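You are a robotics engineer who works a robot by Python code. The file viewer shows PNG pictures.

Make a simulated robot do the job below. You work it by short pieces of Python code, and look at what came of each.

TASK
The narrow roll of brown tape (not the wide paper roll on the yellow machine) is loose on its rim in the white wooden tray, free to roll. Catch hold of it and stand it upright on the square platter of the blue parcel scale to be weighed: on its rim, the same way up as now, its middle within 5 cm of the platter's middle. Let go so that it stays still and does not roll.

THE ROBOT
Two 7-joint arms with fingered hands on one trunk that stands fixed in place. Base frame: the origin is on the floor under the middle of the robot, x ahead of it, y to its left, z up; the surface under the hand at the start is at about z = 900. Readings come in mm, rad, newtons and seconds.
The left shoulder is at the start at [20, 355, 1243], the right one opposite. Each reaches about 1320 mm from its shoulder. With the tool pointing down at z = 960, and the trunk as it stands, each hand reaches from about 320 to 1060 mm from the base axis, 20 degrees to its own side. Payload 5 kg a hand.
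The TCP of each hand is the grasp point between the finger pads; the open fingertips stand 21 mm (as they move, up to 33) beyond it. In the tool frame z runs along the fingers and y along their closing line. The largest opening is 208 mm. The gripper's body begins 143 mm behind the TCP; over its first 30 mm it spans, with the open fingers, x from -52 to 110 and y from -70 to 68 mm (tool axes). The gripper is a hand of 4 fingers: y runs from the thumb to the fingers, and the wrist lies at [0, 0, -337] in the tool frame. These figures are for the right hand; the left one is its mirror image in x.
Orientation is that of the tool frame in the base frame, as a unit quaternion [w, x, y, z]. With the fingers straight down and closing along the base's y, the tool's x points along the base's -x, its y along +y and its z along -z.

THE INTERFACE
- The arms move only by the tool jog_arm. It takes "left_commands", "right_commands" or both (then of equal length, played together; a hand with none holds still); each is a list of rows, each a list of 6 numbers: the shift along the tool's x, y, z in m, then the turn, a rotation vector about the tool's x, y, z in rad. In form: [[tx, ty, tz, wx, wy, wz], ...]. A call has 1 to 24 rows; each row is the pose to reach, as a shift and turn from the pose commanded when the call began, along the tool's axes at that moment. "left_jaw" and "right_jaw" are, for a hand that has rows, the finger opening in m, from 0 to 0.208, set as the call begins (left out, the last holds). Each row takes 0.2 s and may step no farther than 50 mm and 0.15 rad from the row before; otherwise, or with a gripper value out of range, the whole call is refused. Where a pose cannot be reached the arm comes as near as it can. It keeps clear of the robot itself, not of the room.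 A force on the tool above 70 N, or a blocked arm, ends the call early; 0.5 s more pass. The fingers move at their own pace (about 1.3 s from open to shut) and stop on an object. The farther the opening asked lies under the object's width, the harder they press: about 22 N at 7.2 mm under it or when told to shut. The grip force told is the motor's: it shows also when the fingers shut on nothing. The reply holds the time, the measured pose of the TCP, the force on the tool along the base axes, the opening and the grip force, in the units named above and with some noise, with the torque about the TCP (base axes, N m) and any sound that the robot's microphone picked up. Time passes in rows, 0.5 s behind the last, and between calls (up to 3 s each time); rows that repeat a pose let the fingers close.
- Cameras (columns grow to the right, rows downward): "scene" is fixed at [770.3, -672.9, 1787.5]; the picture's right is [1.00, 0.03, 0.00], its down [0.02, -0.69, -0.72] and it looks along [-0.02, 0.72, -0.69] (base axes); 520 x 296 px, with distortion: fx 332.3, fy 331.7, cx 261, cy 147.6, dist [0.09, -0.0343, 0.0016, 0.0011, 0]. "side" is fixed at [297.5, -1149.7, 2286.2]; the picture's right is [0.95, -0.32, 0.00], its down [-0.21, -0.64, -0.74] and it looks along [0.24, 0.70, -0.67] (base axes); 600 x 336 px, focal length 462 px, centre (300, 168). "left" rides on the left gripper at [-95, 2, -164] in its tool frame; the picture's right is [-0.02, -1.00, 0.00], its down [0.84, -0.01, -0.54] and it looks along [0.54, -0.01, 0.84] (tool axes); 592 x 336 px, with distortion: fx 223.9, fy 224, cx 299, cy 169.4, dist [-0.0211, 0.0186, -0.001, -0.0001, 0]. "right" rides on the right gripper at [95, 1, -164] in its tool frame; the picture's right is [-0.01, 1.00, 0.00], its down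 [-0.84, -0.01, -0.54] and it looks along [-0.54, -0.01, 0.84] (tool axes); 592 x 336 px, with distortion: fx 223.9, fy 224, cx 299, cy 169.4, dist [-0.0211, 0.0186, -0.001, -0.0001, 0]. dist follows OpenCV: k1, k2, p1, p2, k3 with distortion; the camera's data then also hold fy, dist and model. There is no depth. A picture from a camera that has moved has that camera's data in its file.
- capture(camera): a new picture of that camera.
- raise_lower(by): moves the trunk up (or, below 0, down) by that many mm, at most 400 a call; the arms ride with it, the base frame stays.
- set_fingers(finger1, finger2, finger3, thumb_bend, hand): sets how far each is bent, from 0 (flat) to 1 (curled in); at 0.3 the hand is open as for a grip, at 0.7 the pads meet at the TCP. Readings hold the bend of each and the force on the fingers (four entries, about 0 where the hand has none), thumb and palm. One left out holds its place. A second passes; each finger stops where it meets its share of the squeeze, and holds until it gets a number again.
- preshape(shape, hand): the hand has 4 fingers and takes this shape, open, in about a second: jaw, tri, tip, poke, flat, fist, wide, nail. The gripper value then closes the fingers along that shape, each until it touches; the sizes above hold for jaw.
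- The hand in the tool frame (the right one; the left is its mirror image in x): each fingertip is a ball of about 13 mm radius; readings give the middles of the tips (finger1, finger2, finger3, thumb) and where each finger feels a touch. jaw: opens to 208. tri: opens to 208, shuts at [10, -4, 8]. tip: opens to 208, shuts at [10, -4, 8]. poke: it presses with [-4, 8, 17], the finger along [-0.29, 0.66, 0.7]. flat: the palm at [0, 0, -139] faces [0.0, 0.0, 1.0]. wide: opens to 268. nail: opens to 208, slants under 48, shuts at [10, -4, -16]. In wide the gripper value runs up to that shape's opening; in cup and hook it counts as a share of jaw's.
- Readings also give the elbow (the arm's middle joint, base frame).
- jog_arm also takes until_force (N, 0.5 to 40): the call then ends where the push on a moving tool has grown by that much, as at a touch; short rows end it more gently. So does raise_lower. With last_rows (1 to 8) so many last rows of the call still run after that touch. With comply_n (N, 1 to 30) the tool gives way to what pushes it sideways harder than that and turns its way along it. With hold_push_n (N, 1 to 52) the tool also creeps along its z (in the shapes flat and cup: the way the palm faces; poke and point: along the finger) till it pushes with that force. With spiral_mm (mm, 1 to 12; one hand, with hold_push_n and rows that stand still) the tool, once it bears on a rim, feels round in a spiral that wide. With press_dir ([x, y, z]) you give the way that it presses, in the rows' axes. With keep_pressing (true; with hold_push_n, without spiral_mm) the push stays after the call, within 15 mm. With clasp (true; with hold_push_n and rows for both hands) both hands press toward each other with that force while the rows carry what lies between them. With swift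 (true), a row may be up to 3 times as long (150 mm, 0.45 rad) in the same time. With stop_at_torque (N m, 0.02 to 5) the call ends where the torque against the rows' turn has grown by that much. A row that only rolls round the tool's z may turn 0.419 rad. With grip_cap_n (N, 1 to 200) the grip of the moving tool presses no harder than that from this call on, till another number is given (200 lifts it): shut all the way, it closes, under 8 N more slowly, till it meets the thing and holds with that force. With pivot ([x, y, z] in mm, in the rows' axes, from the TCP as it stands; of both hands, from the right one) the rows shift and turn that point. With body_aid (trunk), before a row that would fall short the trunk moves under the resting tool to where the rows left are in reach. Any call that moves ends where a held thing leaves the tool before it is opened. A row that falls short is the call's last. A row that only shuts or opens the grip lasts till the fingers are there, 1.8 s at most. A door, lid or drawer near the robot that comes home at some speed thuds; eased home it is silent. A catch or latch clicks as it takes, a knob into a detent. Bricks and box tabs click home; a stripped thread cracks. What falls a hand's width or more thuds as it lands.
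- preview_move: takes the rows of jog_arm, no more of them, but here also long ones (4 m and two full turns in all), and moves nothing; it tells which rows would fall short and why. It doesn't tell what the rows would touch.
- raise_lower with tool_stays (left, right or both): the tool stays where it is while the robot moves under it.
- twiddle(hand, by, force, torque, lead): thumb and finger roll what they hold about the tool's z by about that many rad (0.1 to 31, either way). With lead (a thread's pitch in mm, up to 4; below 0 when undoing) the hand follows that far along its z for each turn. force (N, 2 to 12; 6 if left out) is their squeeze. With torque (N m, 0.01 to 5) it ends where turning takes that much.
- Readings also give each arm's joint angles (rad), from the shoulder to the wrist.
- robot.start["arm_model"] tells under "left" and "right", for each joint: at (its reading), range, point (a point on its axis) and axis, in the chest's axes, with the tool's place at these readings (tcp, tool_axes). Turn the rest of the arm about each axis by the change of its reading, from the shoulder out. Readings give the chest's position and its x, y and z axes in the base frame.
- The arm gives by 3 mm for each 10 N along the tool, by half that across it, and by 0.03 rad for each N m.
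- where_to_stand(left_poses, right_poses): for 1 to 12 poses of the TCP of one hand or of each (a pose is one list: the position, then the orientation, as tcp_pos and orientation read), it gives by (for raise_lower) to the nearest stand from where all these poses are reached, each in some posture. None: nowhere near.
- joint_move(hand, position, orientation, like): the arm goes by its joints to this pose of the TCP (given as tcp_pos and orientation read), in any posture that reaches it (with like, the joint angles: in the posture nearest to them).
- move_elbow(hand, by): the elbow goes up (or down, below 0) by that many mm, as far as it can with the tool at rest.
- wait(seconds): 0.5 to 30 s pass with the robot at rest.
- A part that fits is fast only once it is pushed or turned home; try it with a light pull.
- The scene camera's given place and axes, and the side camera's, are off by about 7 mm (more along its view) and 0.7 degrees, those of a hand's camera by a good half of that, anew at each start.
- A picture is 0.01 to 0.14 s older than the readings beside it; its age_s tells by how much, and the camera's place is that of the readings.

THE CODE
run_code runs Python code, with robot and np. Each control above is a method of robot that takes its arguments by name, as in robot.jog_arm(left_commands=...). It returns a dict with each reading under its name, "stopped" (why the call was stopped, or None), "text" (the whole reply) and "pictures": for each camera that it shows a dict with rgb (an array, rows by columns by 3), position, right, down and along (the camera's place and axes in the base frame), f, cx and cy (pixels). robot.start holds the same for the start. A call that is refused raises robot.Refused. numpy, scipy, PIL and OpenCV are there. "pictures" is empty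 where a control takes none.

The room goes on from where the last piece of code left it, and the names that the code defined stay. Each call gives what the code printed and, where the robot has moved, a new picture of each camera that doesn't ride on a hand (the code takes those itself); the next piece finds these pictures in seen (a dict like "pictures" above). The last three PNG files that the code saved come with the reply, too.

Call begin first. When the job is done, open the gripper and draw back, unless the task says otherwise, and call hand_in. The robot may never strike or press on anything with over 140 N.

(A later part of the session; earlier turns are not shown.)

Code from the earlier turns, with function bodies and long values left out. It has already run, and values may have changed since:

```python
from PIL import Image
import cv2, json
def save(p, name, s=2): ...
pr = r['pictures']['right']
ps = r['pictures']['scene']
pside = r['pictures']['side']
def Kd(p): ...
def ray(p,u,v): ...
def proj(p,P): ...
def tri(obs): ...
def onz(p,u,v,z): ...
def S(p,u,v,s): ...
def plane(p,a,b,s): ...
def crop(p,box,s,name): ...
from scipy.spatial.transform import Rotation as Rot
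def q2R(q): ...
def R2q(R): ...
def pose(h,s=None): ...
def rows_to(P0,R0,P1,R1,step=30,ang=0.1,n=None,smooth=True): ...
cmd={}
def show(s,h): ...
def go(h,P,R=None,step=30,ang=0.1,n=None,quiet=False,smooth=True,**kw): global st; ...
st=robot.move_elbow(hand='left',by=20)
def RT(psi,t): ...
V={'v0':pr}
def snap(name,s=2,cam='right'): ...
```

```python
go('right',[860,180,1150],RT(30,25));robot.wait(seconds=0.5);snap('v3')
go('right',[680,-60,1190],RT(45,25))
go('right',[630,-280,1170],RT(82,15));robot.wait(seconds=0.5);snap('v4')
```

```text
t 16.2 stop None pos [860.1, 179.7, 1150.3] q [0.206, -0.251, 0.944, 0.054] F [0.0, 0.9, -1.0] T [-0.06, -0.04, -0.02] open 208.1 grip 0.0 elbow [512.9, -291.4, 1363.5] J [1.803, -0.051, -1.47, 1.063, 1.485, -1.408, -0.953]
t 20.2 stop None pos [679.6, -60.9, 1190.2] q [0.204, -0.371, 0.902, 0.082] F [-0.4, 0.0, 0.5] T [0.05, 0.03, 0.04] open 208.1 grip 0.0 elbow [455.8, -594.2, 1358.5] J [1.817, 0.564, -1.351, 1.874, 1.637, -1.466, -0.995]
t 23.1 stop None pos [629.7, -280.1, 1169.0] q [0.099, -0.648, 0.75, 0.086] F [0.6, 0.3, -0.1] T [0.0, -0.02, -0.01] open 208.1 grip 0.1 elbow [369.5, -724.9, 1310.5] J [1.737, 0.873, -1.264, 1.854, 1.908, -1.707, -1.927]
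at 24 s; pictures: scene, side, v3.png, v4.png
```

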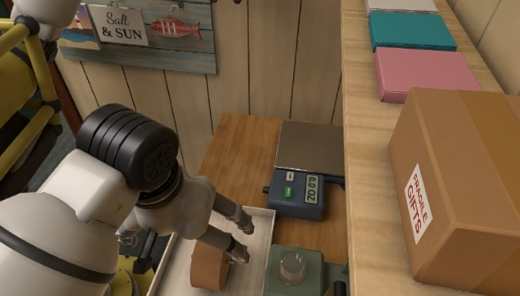

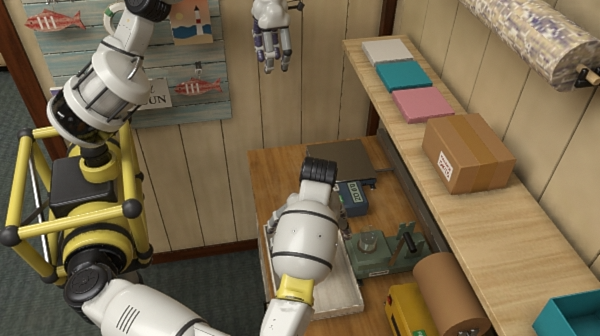

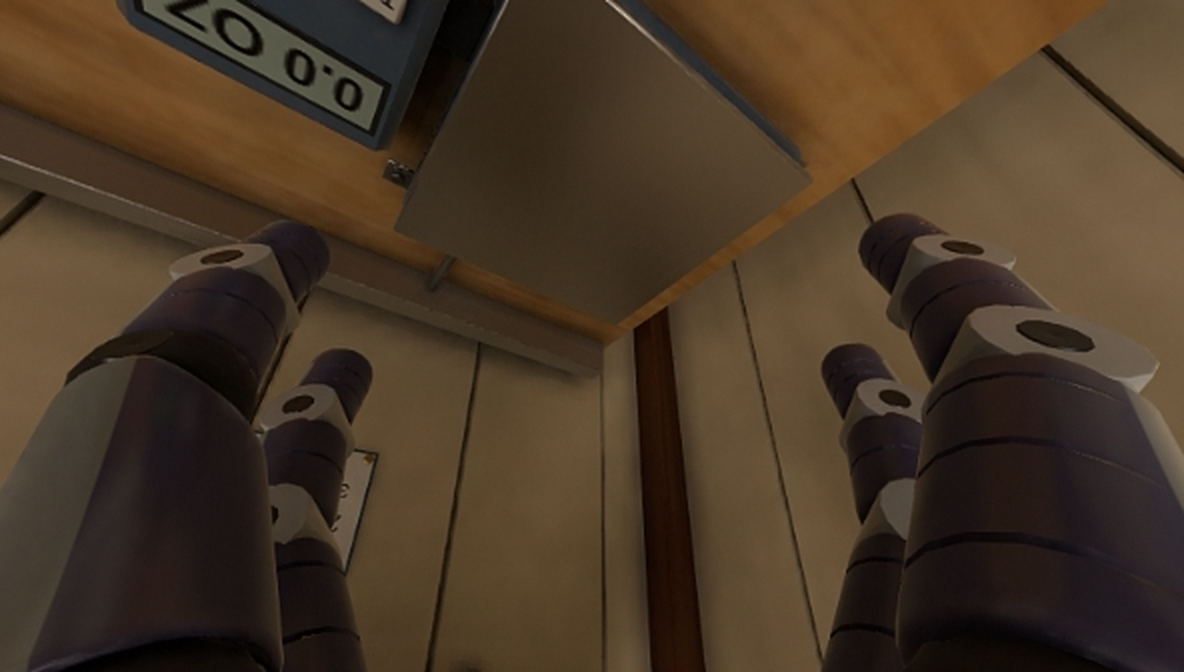

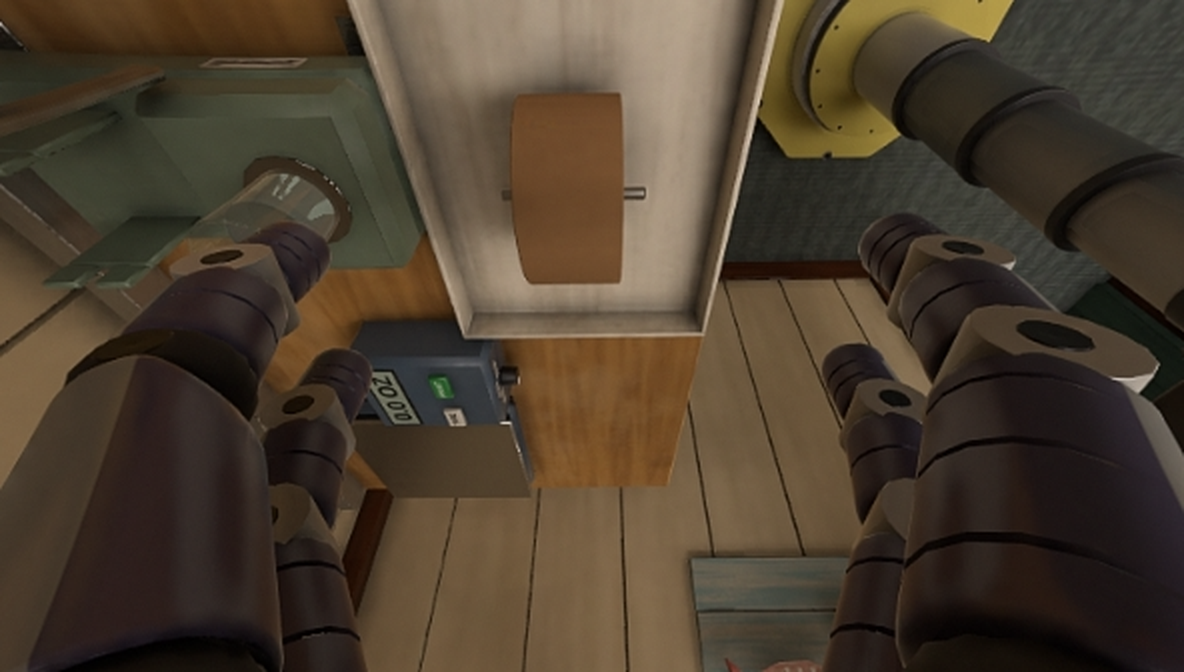

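```python
from scipy.optimize import least_squares
V['scene']=ps;V['side']=pside
OBS={
'pinN':[('v0',547,265,2),('v1',359,78,2),('v4',646,193,2)],
'pinNbase':[('v0',546,284,2),('v1',360,108,2),('v4',624,193,2)],
'pinF':[('v4',503,194,2),('scene',701,788,3),('side',977,762,3)],
'trayA':[('v0',792,184,2),('v1',677,27,2),('v4',704,335,2),('scene',560,595,3)],
'trayB':[('v0',712,426,2),('v1',573,324,2),('v4',464,337,2),('scene',827,631,3),('side',1003,646,3)],
'trayC':[('v1',151,227,2),('side',1090,915,3)],
'pl1':[('v1',729,344,2),('v2',582,135,2),('v4',510,424,2),('scene',824,499,3),('side',957,551,3)],
'pl2':[('v2',770,257,2),('v3',812,181,2),('v4',530,497,2),('scene',848,362,3),('side',920,437,3)],
'pl3':[('v2',619,341,2),('v3',615,324,2),('v4',395,497,2),('side',1080,419,3)],
'pl4':[('v1',647,463,2),('v2',460,283,2),('v3',395,230,2),('side',1130,534,3)],
'print':[('v0',748,472,2),('v1',606,378,2),('v2',385,127,2),('v4',440,387,2),('scene',864,577,3),('side',1018,597,3)],
'tare':[('v0',801,476,2),('v1',661,388,2),('v2',473,171,2),('v4',454,418,2),('scene',869,529,3),('side',1008,562,3)],
'tablec':[('v1',1167,184,2),('v2',1100,71,2),('v4',668,485,2),('scene',668,339,3),('side',743,453,3)],
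}
def adj(p,c):
    M=np.array([p['right'],p['down'],p['along']],float).T
    M2=M@Rot.from_rotvec(c[3:]).as_matrix()
    q=dict(p);q['position']=np.array(p['position'])+M@c[:3];q['right'],q['down'],q['along']=M2.T;return q
names=list(OBS)
def camof(n,C): return adj(V[n],C[{'scene':1,'side':2}.get(n,0)])
X0=np.array([tri([S(V[n],u,v,s) for n,u,v,s in OBS[k]])[0] for k in names])
def res(x):
    C=x[:18].reshape(3,6);X=x[18:].reshape(-1,3);out=[]
    for k,P in zip(names,X):
        for n,u,v,s in OBS[k]:
            out+=list((proj(camof(n,C),P)[0]-np.array(S(None,u,v,s)[1:]))/0.7)
    out+=list(C[0]/np.r_[[3]*3,[0.006]*3])+list(C[1]/np.r_[[7]*3,[0.012]*3])+list(C[2]/np.r_[[7]*3,[0.012]*3])
    return np.array(out)
sol=least_squares(res,np.r_[np.zeros(18),X0.ravel()],loss='soft_l1',x_scale='jac')
C=sol.x[:18].reshape(3,6);X=dict(zip(names,sol.x[18:].reshape(-1,3)))
np.set_printoptions(suppress=True,precision=4,linewidth=150)
print(C, np.sqrt(np.mean(sol.fun**2)))
for k,x0 in zip(names,X0):print(k,X[k].round(1),x0)
print('platter',np.mean([X['pl%d'%i] for i in (1,2,3,4)],0))
```

```text
[[-0.4534 -1.4508  7.8684  0.0029  0.0046 -0.0004]
 [ 7.4492 -3.9011 12.6361  0.0044  0.0131 -0.0065]
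 [ 2.8725 -0.0499 -3.5338  0.0008  0.0047 -0.0088]] 0.6850891692798794
pinN [ 599.9 -223.3  977.4] [ 598.9 -226.2  981.8]
pinNbase [ 618.1 -225.9  977.6] [ 616.8 -228.8  982.5]
pinF [ 709.  -241.2  980.4] [ 691.1 -269.7 1022.3]
trayA [542.5 -15.8 945.1] [536.4 -23.5 955.8]
trayB [820.  -52.  943.8] [806.6 -61.9 958.2]
trayC [ 766.  -446.6  943.4] [ 753.9 -446.6  953. ]
pl1 [816.6 122.3 952.6] [803.9 110.3 966.5]
pl2 [850.2 372.2 954.7] [835.6 346.9 974.6]
pl3 [1101.   336.6  953.9] [1086.7  322.2  968.1]
pl4 [1066.7   88.2  952.7] [1051.1   81.6  963.8]
print [856.5 -12.2 983. ] [843.7 -20.2 994.9]
tare [864.8  52.1 983.1] [851.3  42.  996.5]
tablec [597.2 490.9 894.9] [589.  452.2 923.3]
platter [958.6167 229.8399 953.4622]
at 24 s; pictures: none, as the robot has not moved
```

```python
def cyl_pts(c,yaw,Rr,W,n=90):
    a=np.array([np.cos(yaw),np.sin(yaw),0]);b=np.array([-np.sin(yaw),np.cos(yaw),0]);t=np.linspace(0,2*np.pi,n,endpoint=False)
    ring=Rr*(np.outer(np.cos(t),b)+np.outer(np.sin(t),[0,0,1]))
    return np.vstack([c+ring+a*W/2,c+ring-a*W/2])
def mask_roll(p,seed):
    im=np.asarray(p['rgb']).astype(np.uint8);big=cv2.resize(im,None,fx=4,fy=4,interpolation=cv2.INTER_CUBIC).astype(float)
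    sat=(big[...,0]-big[...,2])/(big[...,0]+1)
    m=(sat>0.45).astype(np.uint8);m=cv2.morphologyEx(m,cv2.MORPH_OPEN,np.ones((7,7),np.uint8))
    n,lab=cv2.connectedComponents(m);l=lab[int(seed[1]*4),int(seed[0]*4)]
    cs,_=cv2.findContours((lab==l).astype(np.uint8),cv2.RETR_EXTERNAL,cv2.CHAIN_APPROX_NONE)
    c=max(cs,key=len)[:,0].astype(float);return ((c+.5)/4-.5)[::8]
cont={'v0':mask_roll(V['v0'],(272,175)),'v1':mask_roll(V['v1'],(175,95)),'v4':mask_roll(V['v4'],(284,95)),'scene':mask_roll(ps,(210,260))}
print({k:len(v) for k,v in cont.items()})
def sdist(poly,pts):
    h=cv2.convexHull(poly.astype(np.float32),returnPoints=False)[:,0];H=poly[h]
    E=np.roll(H,-1,0)-H;N=np.c_[E[:,1],-E[:,0]];N/=np.linalg.norm(N,axis=1)[:,None]+1e-12
    if np.mean(np.sum(N*(H-H.mean(0)),1))<0:N=-N
    return ((pts[:,None]-H[None])*N[None]).sum(2).max(1)
def rr(x):
    return np.concatenate([sdist(proj(camof(n,C),cyl_pts(x[:3],x[3],x[4],x[5])),c) for n,c in cont.items()])
f=least_squares(rr,[654,-232,978,-0.14,72,73],loss='cauchy',f_scale=0.5,x_scale=[1,1,1,.01,1,1])
print(f.x,np.degrees(f.x[3]),np.median(abs(f.fun)))
def overlay(n,polys,name,s=3,box=None,circles=()):
    p=camof(n,C);im=cv2.resize(np.asarray(p['rgb']).astype(np.uint8),None,fx=s,fy=s,interpolation=cv2.INTER_CUBIC)
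    for P in polys:
        for u,v in proj(p,P): cv2.circle(im,(int(round((u+.5)*s-.5)),int(round((v+.5)*s-.5))),1,(0,255,0),-1)
    if box: im=im[box[1]*s:box[3]*s,box[0]*s:box[2]*s]
    Image.fromarray(im).save(name)
def ball(p,c,r=13):
    d=c-p['position'];d/=np.linalg.norm(d);a=np.cross(d,[0,0,1.]);a/=np.linalg.norm(a);b=np.cross(d,a);t=np.linspace(0,6.28,40)
    return c+r*(np.outer(np.cos(t),a)+np.outer(np.sin(t),b))
st=robot.wait(seconds=0.5);P,R=pose('right')
tips=P+R.apply(np.array(st['right_fingertips']))
overlay('v4',[cyl_pts(f.x[:3],*f.x[3:])]+[ball(camof('v4',C),t) for t in tips],'o4.png',4,(100,20,500,230))
overlay('v1',[cyl_pts(f.x[:3],*f.x[3:])],'o1.png',4,(80,10,280,150))
```

```text
{'v0': 120, 'v1': 185, 'v4': 142, 'scene': 95}
[ 655.8102 -231.6995  976.2262   -0.129    68.8563   71.5427] -7.390204349553907 0.33144734256736436
at 24 s; pictures: scene, side, o4.png, o1.png
```

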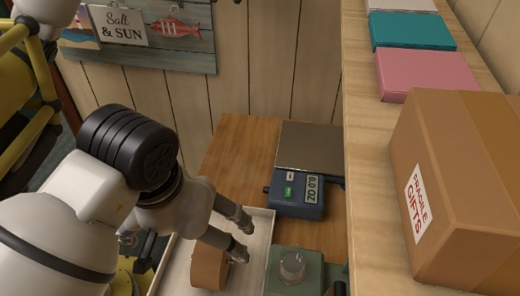

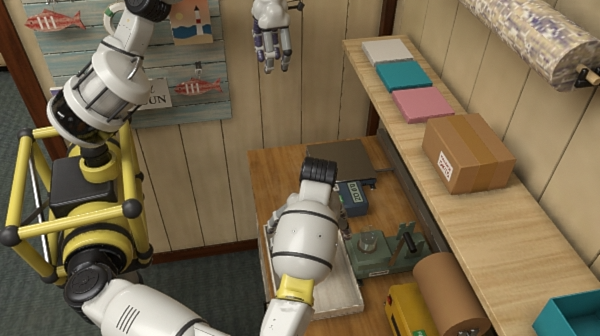

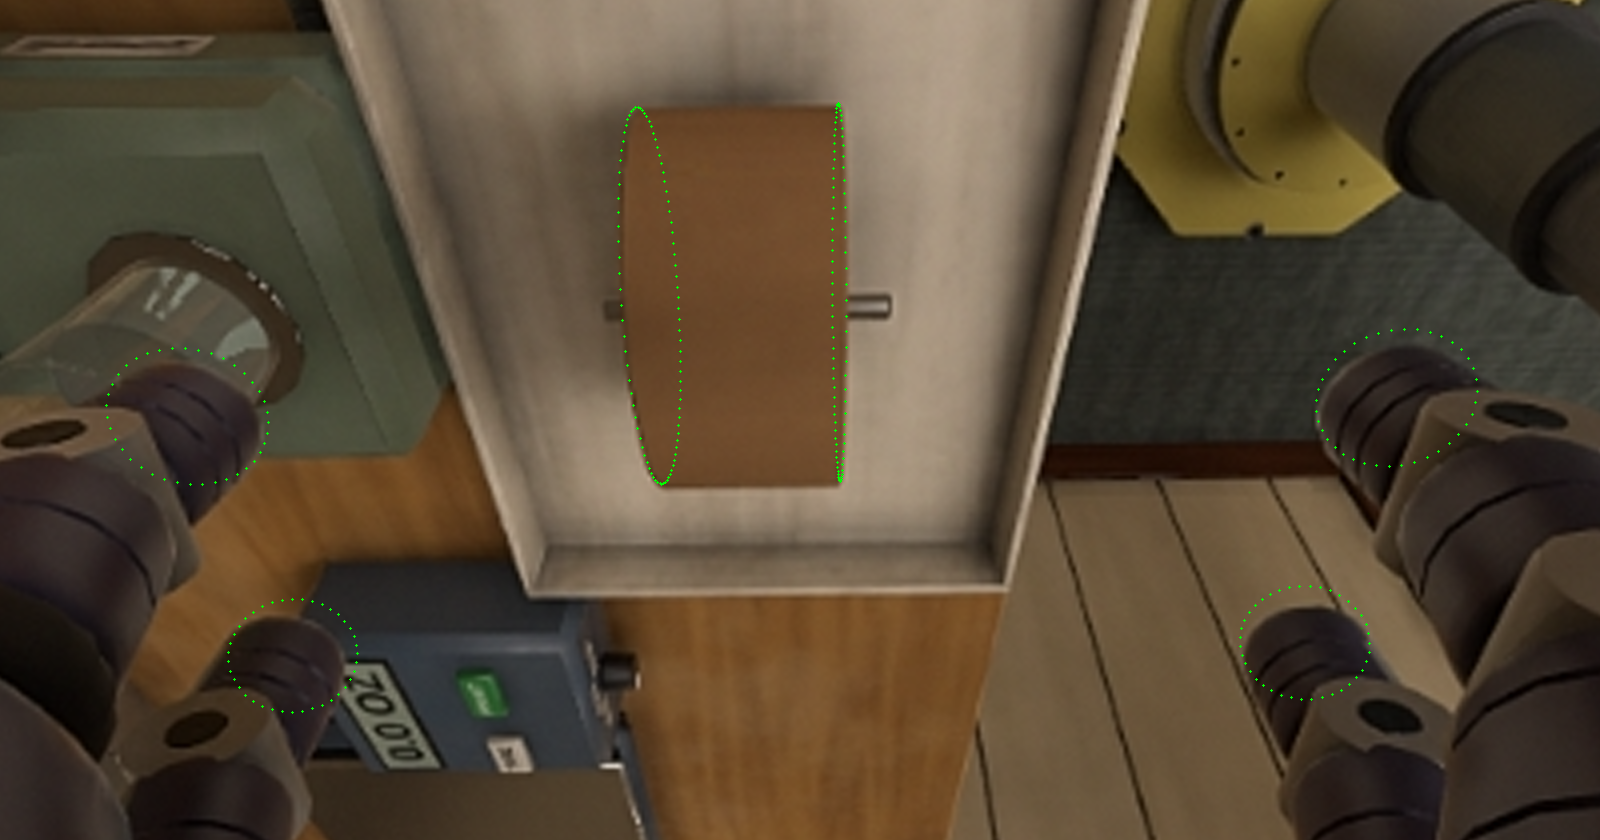

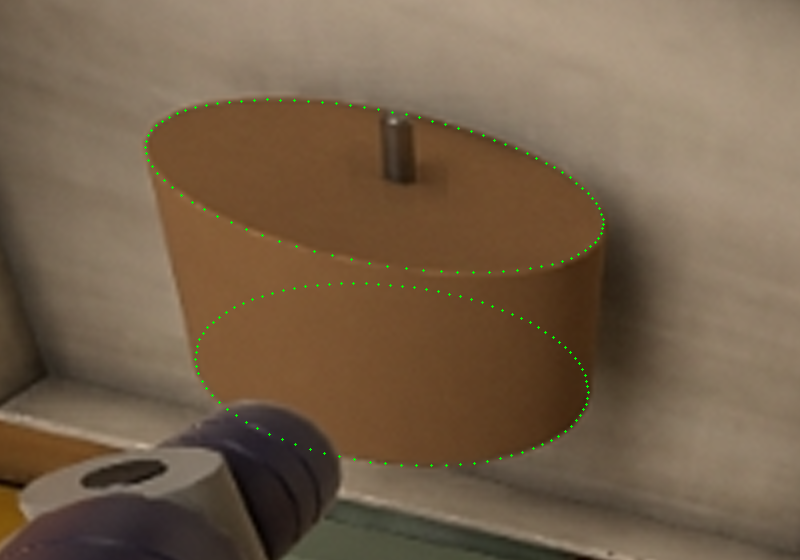

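```python
c0=np.array([655.5,-232,976.5]);TILT=35
Rg=RT(82.5,TILT);Pg=c0-8*Rg.apply([0,0,1])
c1=np.array([958,230,953+69.]);Rp=RT(30,TILT);Pp=c1-8*Rp.apply([0,0,1])
print(Pg,Pp)
P0,R0=cmd['right']
def row(P,R): return list(map(float,np.r_[R0.inv().apply(P-P0)/1000,(R0.inv()*R).as_rotvec()]))
pre=Pg-120*Rg.apply([0,0,1])
pv=robot.preview_move(right_commands=[row(pre,Rg),row(Pg,Rg),row(Pg+[0,0,130],Rg),row(np.array([720,50,1110]),RT(45,TILT)),row(Pp+[0,0,70],Rp),row(Pp-[0,0,15],Rp)]);print(pv['text'])
go('right',pre,Rg,step=20,ang=0.06,right_jaw=0.135);st=robot.wait(seconds=1.0);show(st,'right');snap('v5')
P,R=pose('right');tips=P+R.apply(np.array(st['right_fingertips']))
overlay('v5',[cyl_pts(f.x[:3],*f.x[3:])]+[ball(camof('v5',C),t) for t in tips],'o5.png',3)
```

```text
[ 654.9011 -236.5494  983.0532] [ 954.0261  227.7057 1028.5532]
every row is in reach
right fingertips at the last pose, as now bent (base frame): [[880.0, 319.0, 990.0], [921.0, 343.0, 1024.0], [1037.0, 142.0, 1024.0], [996.0, 117.0, 991.0]]
t 26.3 stop None pos [646.6, -304.7, 1082.5] q [0.228, -0.63, 0.715, 0.2] F [-1.0, -0.1, -1.3] T [0.04, 0.0, 0.01] open 133.9 grip 0.0 elbow [280.4, -798.3, 1234.0] J [1.459, 1.108, -1.201, 1.911, 1.976, -1.342, -2.204]
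t 27.3 stop None pos [646.2, -304.6, 1082.8] q [0.226, -0.63, 0.716, 0.198] F [-0.5, 0.0, 0.5] T [-0.01, -0.01, 0.0] open 134.0 grip 0.0 elbow [280.4, -798.3, 1234.0] J [1.459, 1.108, -1.203, 1.913, 1.976, -1.344, -2.203]
at 27 s; pictures: scene, side, v5.png, o5.png
```

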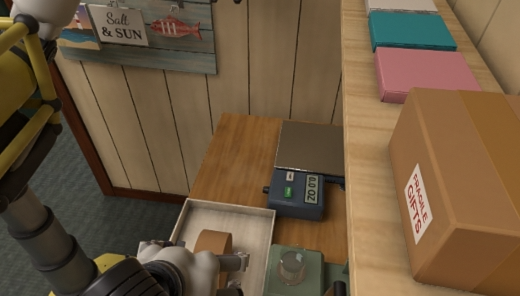

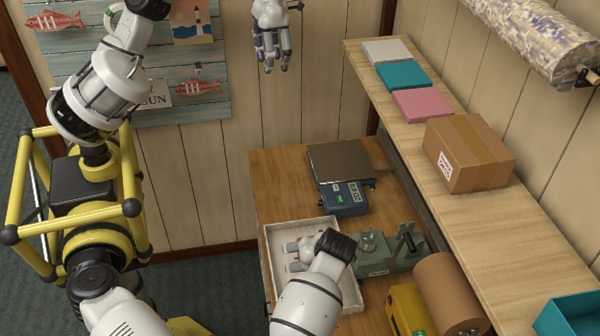

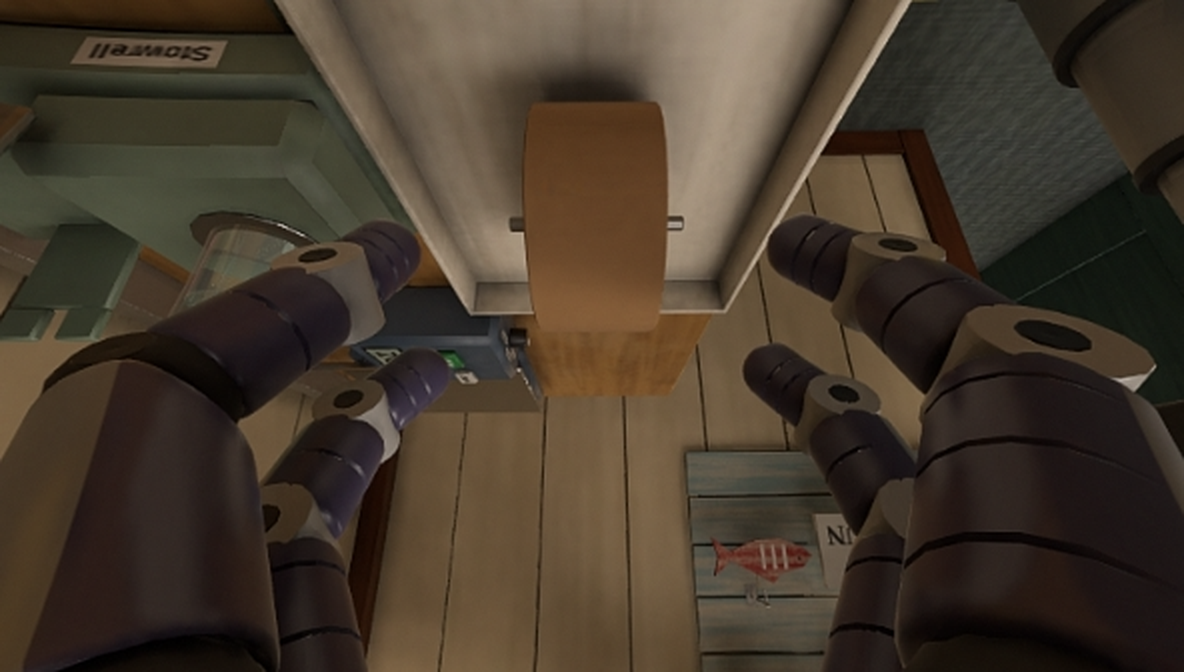

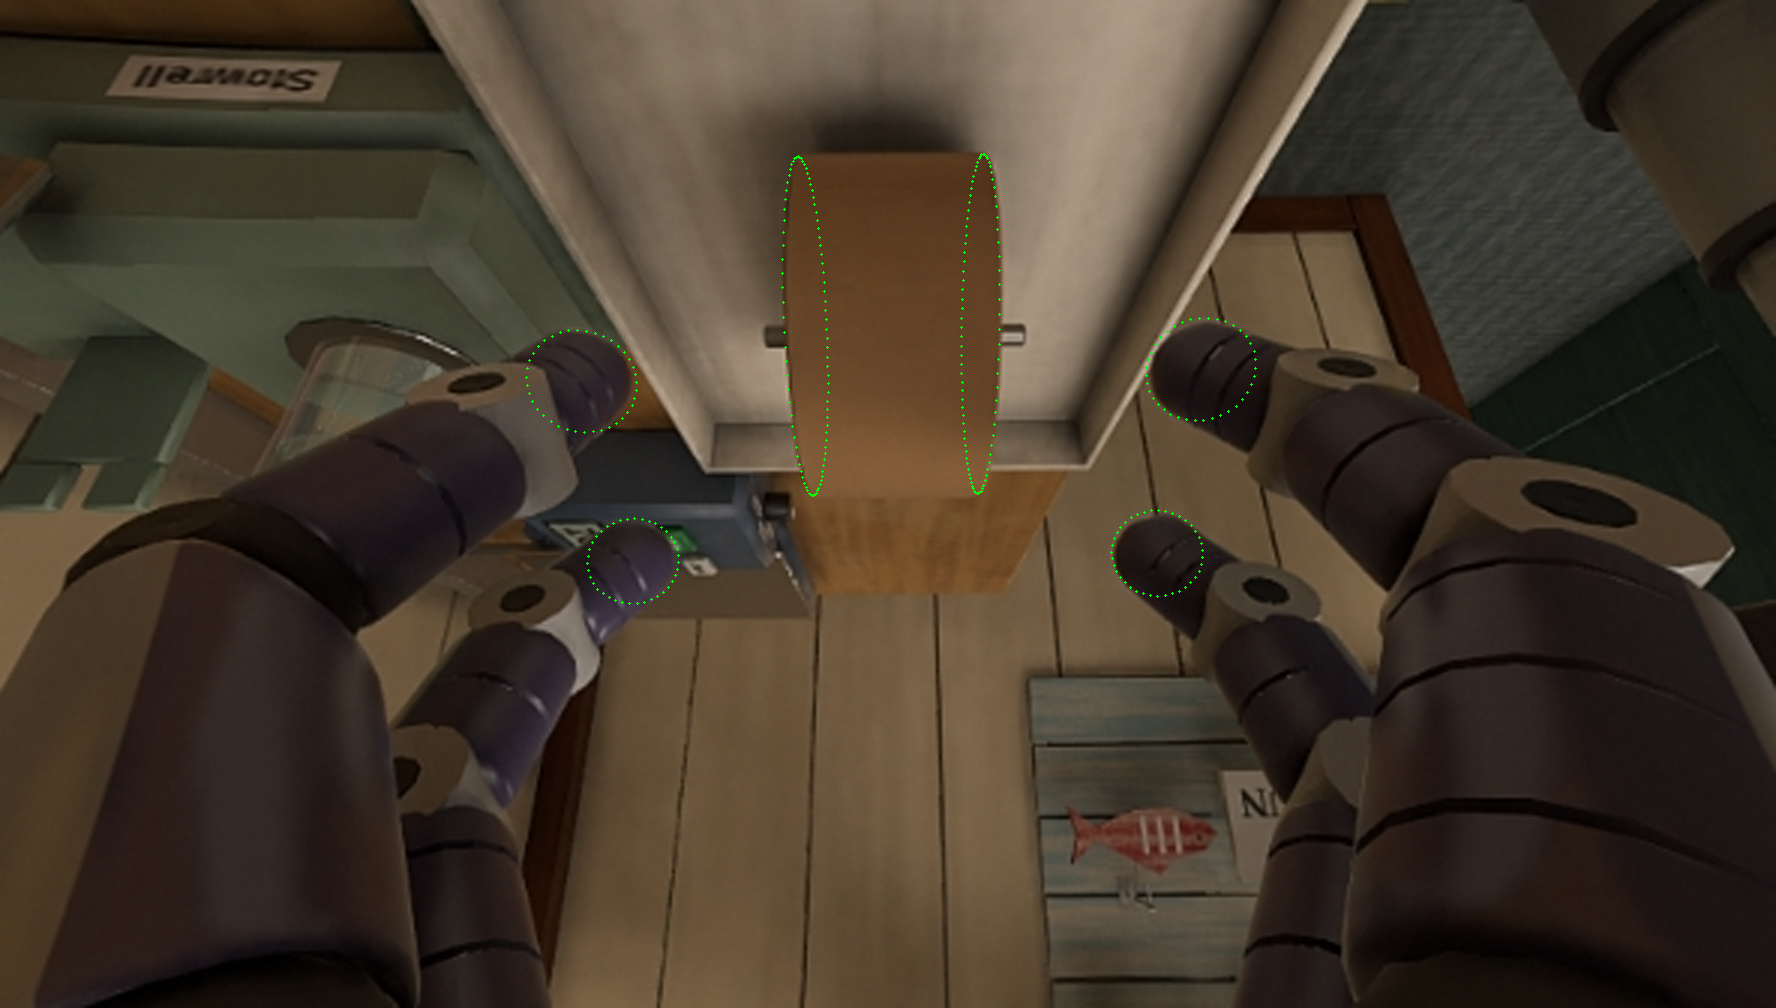

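```python
go('right',Pg,Rg,step=15,until_force=8);st=robot.wait(seconds=0.7);show(st,'right');snap('v6')
P,R=pose('right');tips=P+R.apply(np.array(st['right_fingertips']))
print(R.inv().apply(f.x[:3]-P), st['right_finger forces'], st['right_fingertips'])
overlay('v6',[cyl_pts(f.x[:3],*f.x[3:])]+[ball(camof('v6',C),t) for t in tips],'o6.png',3)
```

```text
t 32.8 stop None pos [654.3, -236.6, 982.5] q [0.226, -0.629, 0.716, 0.198] F [-0.5, 0.2, -0.4] T [0.03, -0.03, 0.01] open 134.0 grip 0.1 elbow [310.5, -770.9, 1193.9] J [1.368, 1.021, -1.281, 1.946, 1.836, -1.192, -2.147]
t 33.5 stop None pos [654.3, -236.7, 982.5] q [0.227, -0.629, 0.717, 0.199] F [0.1, -0.3, 0.1] T [-0.01, 0.01, 0.0] open 134.0 grip 0.0 elbow [310.5, -770.9, 1193.9] J [1.367, 1.021, -1.281, 1.946, 1.836, -1.192, -2.147]
[-0.6061 -0.8447  8.0972] [0.1, 0.0, 0.0, 0.0, 0.0, 0.0] [[29.3, 79.9, 9.4], [-29.1, 79.9, 9.2], [-29.3, -79.7, 9.0], [28.7, -79.8, 8.8]]
at 33 s; pictures: scene, side, v6.png, o6.png
```

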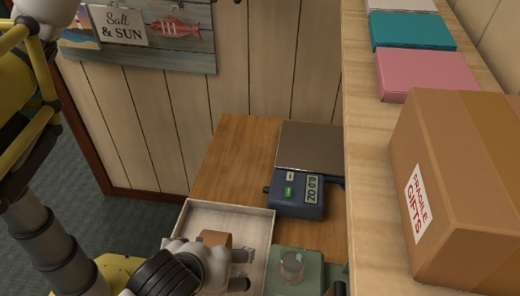

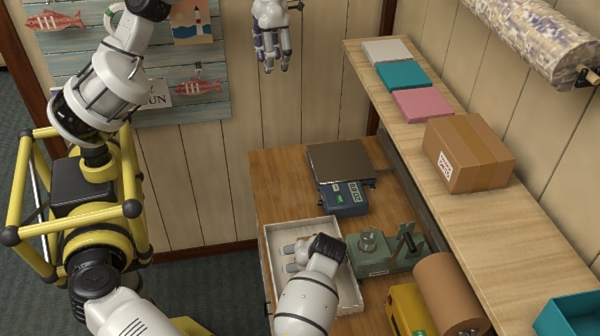

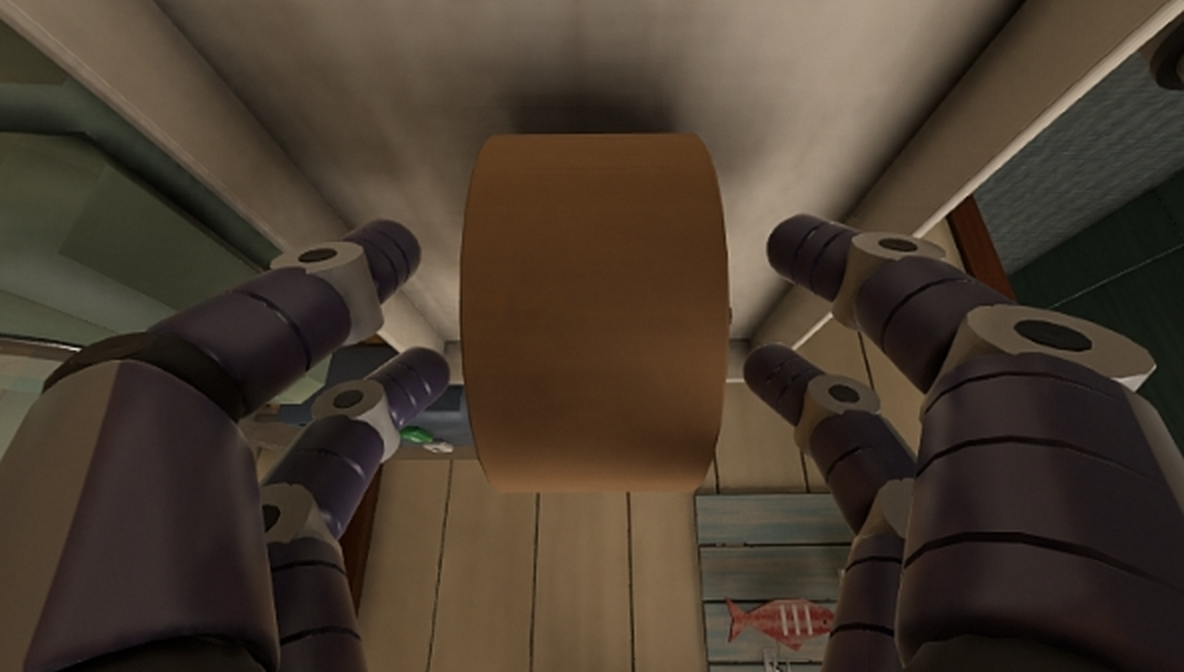

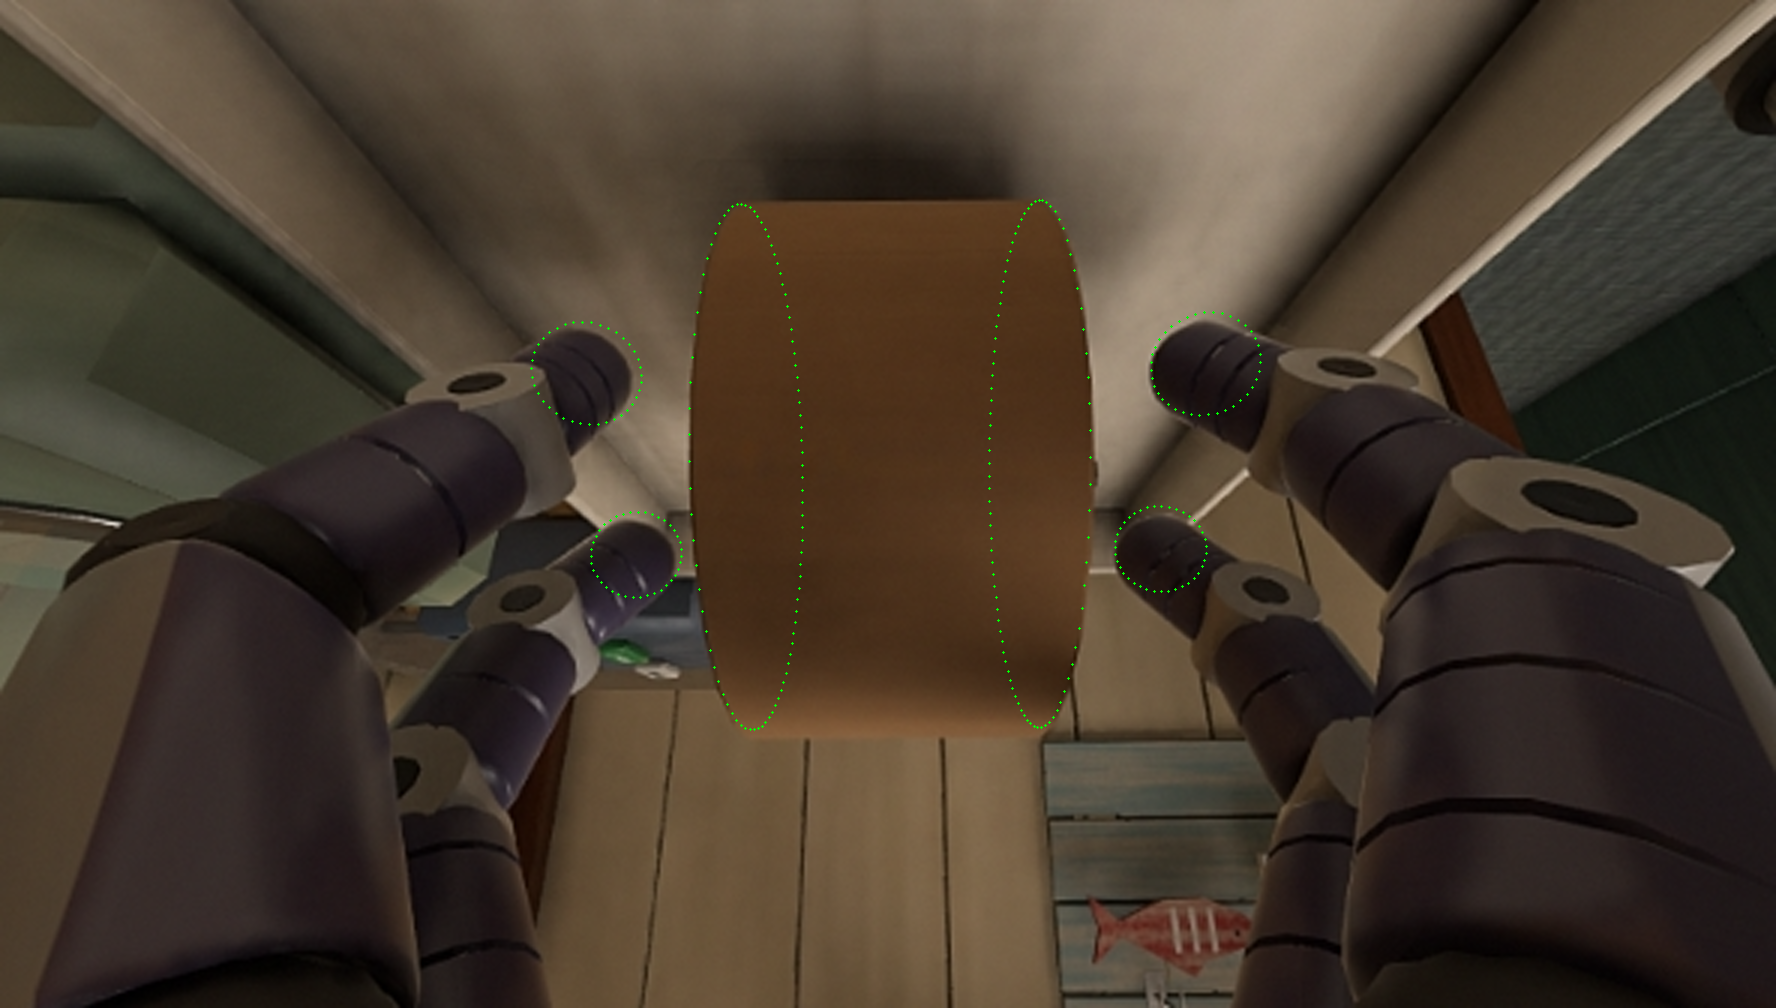

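```python
def jaw(w,n=2,**kw):
    global st
    st=robot.jog_arm(right_commands=[[0]*6]*n,right_jaw=w,**kw)
    print('jaw',w,'t',st['clock'],st['stopped'],'open',st['right_opening'],'grip',st['right_grip_force'],'ff',st['right_finger forces'],'F',st['right_ft_force'],'T',st['right_torque'],'pos',st['right_tcp_pos'])
    return st
jaw(0.085,3);jaw(0.078);jaw(0.073);jaw(0.069);jaw(0.0,4)
print(st['text']);snap('v7')
```

```text
jaw 0.085 t 35.0 None open 84.8 grip 0.0 ff [0.1, 0.0, 0.1, 0.1, 0.0, 0.0] F [-0.3, -0.2, 0.3] T [0.01, 0.0, 0.0] pos [654.3, -236.7, 982.6]
jaw 0.078 t 36.1 None open 77.8 grip 0.0 ff [0.0, 0.0, 0.0, 0.0, 0.0, 0.0] F [0.1, -0.3, 0.0] T [0.0, 0.0, 0.0] pos [654.3, -236.8, 982.6]
jaw 0.073 t 36.9 None open 73.5 grip 0.0 ff [0.0, 0.0, 0.1, 0.0, 0.0, 0.0] F [-0.5, -0.3, -0.2] T [0.02, -0.01, 0.02] pos [654.2, -236.7, 982.5]
jaw 0.069 t 37.9 None open 69.2 grip 2.4 ff [2.3, 2.4, 2.1, 0.0, 2.4, 0.0] F [-0.2, 0.1, -0.4] T [-0.02, 0.02, 0.04] pos [654.2, -236.7, 982.4]
jaw 0.0 t 39.6 None open 67.9 grip 21.5 ff [18.1, 18.2, 17.6, 0.0, 18.4, 0.0] F [-1.1, 0.4, 0.5] T [-0.03, 0.02, 0.05] pos [654.2, -236.9, 982.0]
clock: 39.6
left_tcp_pos: [675.1, 244.7, 1480.2]
left_orientation: [0.0, -0.001, 1.0, 0.0]
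left_ft_force: [0.1, -0.5, -0.3]
left_mean force: [0.04, 0.02, -0.16]
left_torque: [0.02, -0.02, 0.0]
left_opening: 60.1
left_grip_force: 0.2
left_shape: jaw
left_bend: [0.59, 0.59, 0.59, 0.58]
left_finger forces: [0.0, 0.1, 0.0, 0.1, 0.0, 0.0]
left_fingertips: [[-28.2, 42.2, 7.7], [28.8, 42.2, 8.1], [29.0, -42.0, 7.9], [-29.3, -43.0, 7.7]]
left_joint angles: [2.555, 0.323, -2.119, 1.082, 2.443, -1.89, 2.21]
left_elbow: [307.7, 488.7, 1646.0]
right_tcp_pos: [654.2, -236.9, 982.0]
right_orientation: [0.226, -0.63, 0.716, 0.198]
right_ft_force: [-1.1, 0.4, 0.5]
right_mean force: [0.03, 1.03, -0.16]
right_torque: [-0.03, 0.02, 0.05]
right_opening: 67.9
right_grip_force: 21.5
right_shape: jaw
right_bend: [0.57, 0.58, 0.58, 0.57]
right_finger forces: [18.1, 18.2, 17.6, 0.0, 18.4, 0.0]
right_fingertips: [[28.8, 45.8, 7.7], [-28.9, 46.3, 8.3], [-29.1, -46.2, 6.9], [28.6, -44.9, 7.6]]
right_touch: [[30.5, 35.6, 8.4], [-28.9, 36.6, 8.1], [-29.4, -35.7, 7.3], [28.5, -35.6, 8.0]]
right_joint angles: [1.367, 1.021, -1.281, 1.946, 1.834, -1.194, -2.147]
right_elbow: [310.5, -770.9, 1193.9]
right joints allow a turn about the tool's z of: [5.236, -0.873]
trunk travel left (down, up): [-621.0, 0.0]
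chest position: [0.3, -0.4, 1242.1]
chest axes: [[1.0, 0.0, 0.0006], [0.0, 1.0, 0.0], [-0.0006, 0.0, 1.0]]
at 40 s; pictures: scene, side, v7.png
```

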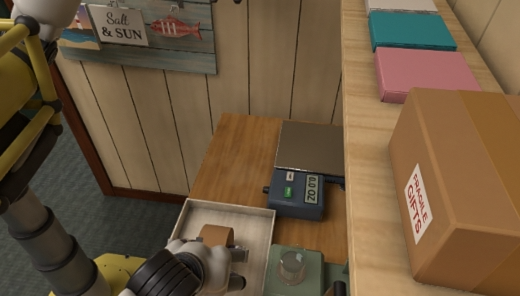

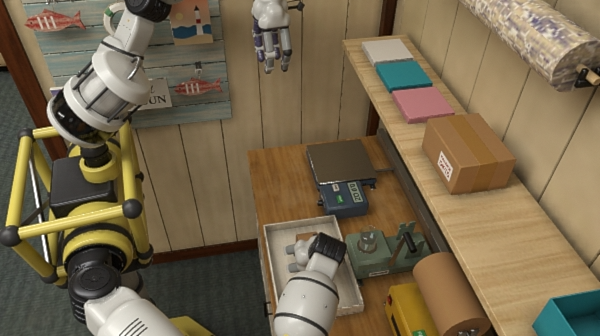

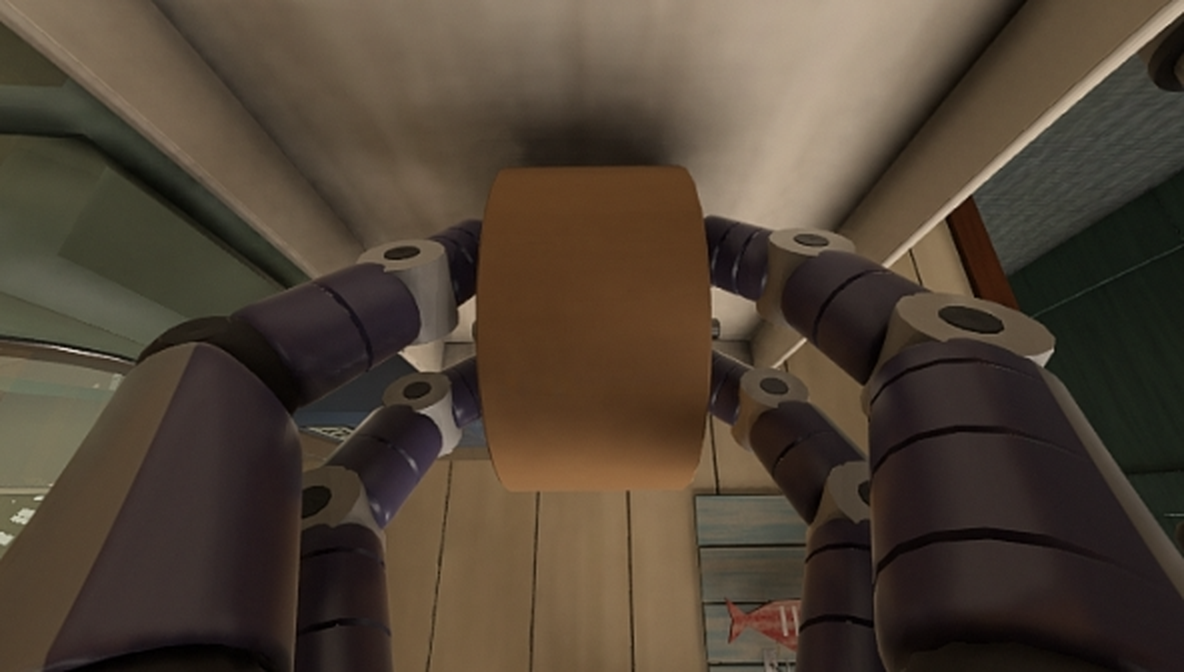

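```python
def edge_pts(p,c,yaw,Rr,W,search=6):
    # subpixel edge points along normals of predicted outline
    im=cv2.GaussianBlur(np.asarray(p['rgb']).astype(np.float32),(0,0),0.6)
    poly=proj(p,cyl_pts(c,yaw,Rr,W));H=poly[cv2.convexHull(poly.astype(np.float32),returnPoints=False)[:,0]]
    out=[]
    sat=(im[...,0]-im[...,2])/(im[...,0]+8)
    from scipy.ndimage import map_coordinates
    for a,b in zip(H,np.roll(H,-1,0)):
        L=np.linalg.norm(b-a)
        if L<1e-6: continue
        n=np.array([(b-a)[1],-(b-a)[0]])/L
        if n@(a-H.mean(0))<0:n=-n
        for t in np.arange(0,L,3):
            q=a+(b-a)*t/L;s=np.arange(-search,search+.01,.25);pts=q+np.outer(s,n)
            v=map_coordinates(sat,[pts[:,1],pts[:,0]],order=1);g=-np.gradient(v);i=g.argmax()
            if g[i]>0.012: out.append(pts[i])
    return np.array(out)
def fit_roll(n,c,yaw,fixz=None,search=8,Rr=69,W=71.6):
    p=camof(n,C);x=np.r_[c,yaw]
    for sr in (search,4,3):
        e=edge_pts(p,x[:3],x[3],Rr,W,sr)
        def r_(x):
            r=sdist(proj(p,cyl_pts(x[:3],x[3],Rr,W)),e)
            return r if fixz is None else np.r_[r,(x[2]-fixz)*3]
        o=least_squares(r_,x,loss='cauchy',f_scale=0.5,x_scale=[1,1,1,.01]);x=o.x
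    return x,np.median(abs(o.fun))
for n,c in (('v5',c0),('v6',c0),('v7',c0+[2,17,0])):
    x,e=fit_roll(n,c,np.radians(-7.5));print(n,x,np.degrees(x[3]),e)
P,R=pose('right');print('in tool',R.inv().apply(x[:3]-P))
overlay('v7',[cyl_pts(x[:3],x[3],69,71.6)],'o7.png',4,(180,60,420,270))
crop(seen['scene'],(170,200,280,296),8,'c2.png')
```

```text
v5 [ 655.5022 -232.5194  976.6229   -0.1323] -7.581325707005176 0.2731358442053744
v6 [ 656.0533 -232.3382  976.7048   -0.1401] -8.027598768831288 0.3172522177845407
v7 [ 658.6743 -216.4082  974.4151   -0.1414] -8.100680918253053 0.5133724858404927
in tool [-12.7729  -1.8126  18.1943]
at 40 s; pictures: o7.png, c2.png
```

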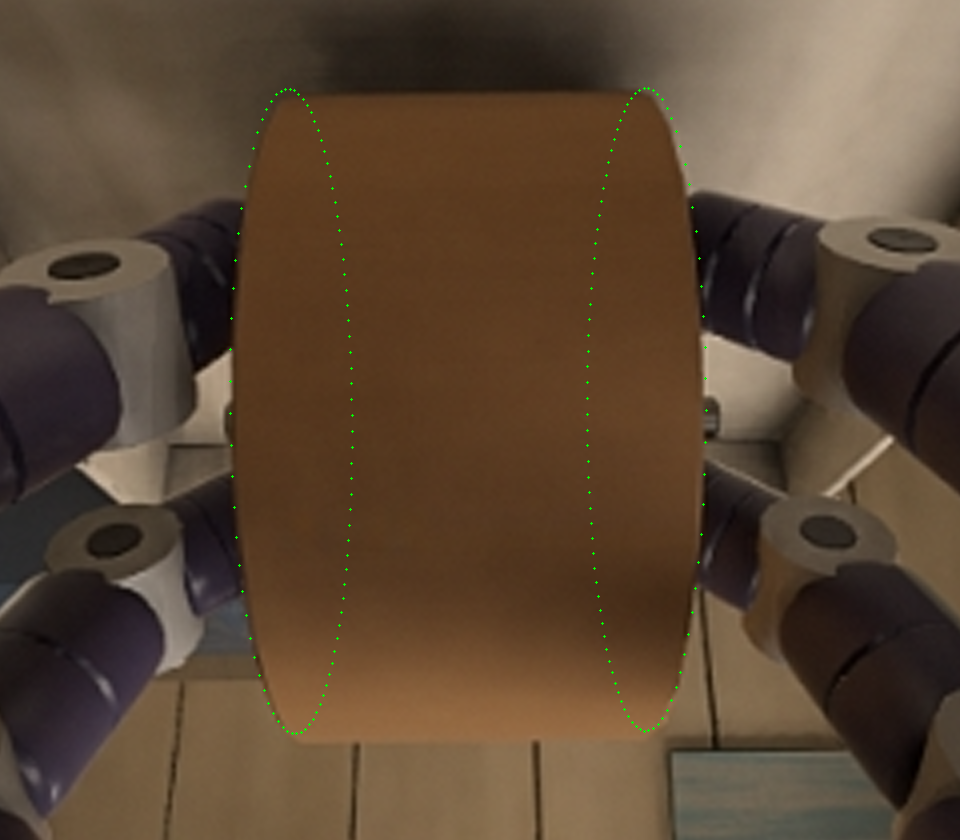

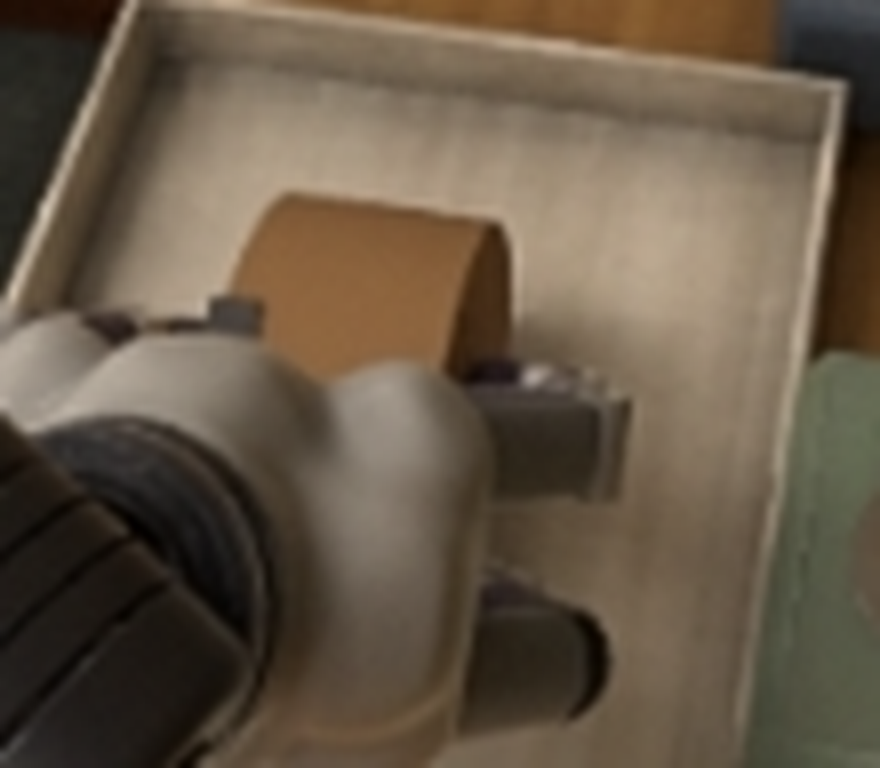

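```python
from scipy.ndimage import map_coordinates
def edges(p):
    im=np.asarray(p['rgb']).astype(np.float32)[:,280:315].mean(1)
    sat=(im[:,0]-im[:,2])/(im[:,0]+8);R_=im[:,0]-im[:,2]
    g=np.gradient(R_)
    def pk(g,a,b):
        i=a+g[a:b].argmax();w=np.maximum(g[i-2:i+3],0);return float((w*np.arange(i-2,i+3)).sum()/w.sum())
    return round(pk(g,30,150),2),round(pk(-g,200,290),2)
print(edges(V['v6']),edges(V['v7']))
def track():
    p=robot.capture(camera='right')['pictures']['right'];V['last']=p;print('   edges',edges(p));return p
for w in (0.066,0.070,0.074,0.080):
    jaw(w,2);track()
for i in range(4):
    st=robot.wait(seconds=0.7);print(st['clock'],end='');track()
snap('v8')
```

```text
(66.36, 245.67) (82.92, 244.93)
jaw 0.066 t 40.5 None open 68.7 grip 8.6 ff [7.0, 6.8, 6.8, 0.0, 6.8, 0.0] F [-0.4, 0.4, -0.7] T [-0.02, 0.01, 0.03] pos [654.3, -236.9, 982.5]
   edges (82.76, 244.24)
jaw 0.07 t 42.2 None open 72.0 grip 0.1 ff [1.2, 1.4, 1.2, 0.1, 1.6, 0.0] F [0.6, 0.7, 1.2] T [0.02, 0.03, 0.04] pos [655.0, -235.1, 984.2]
   edges (81.8, 242.94)
jaw 0.074 t 43.0 None open 73.8 grip 0.0 ff [0.2, 0.1, 0.1, 0.0, 0.1, 0.1] F [0.3, 0.4, 0.6] T [0.0, -0.02, -0.03] pos [654.9, -235.4, 983.9]
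   edges (82.19, 243.6)
jaw 0.08 t 43.9 None open 80.4 grip 0.1 ff [0.0, 0.1, 0.0, 0.0, 0.1, 0.1] F [0.1, 0.4, -0.1] T [-0.02, 0.0, 0.02] pos [654.9, -235.4, 984.0]
   edges (82.15, 243.3)
44.6   edges (82.13, 243.31)
45.3   edges (82.11, 243.28)
46.0   edges (82.07, 243.26)
46.7   edges (82.08, 243.28)
at 47 s; pictures: scene, side, v8.png
```

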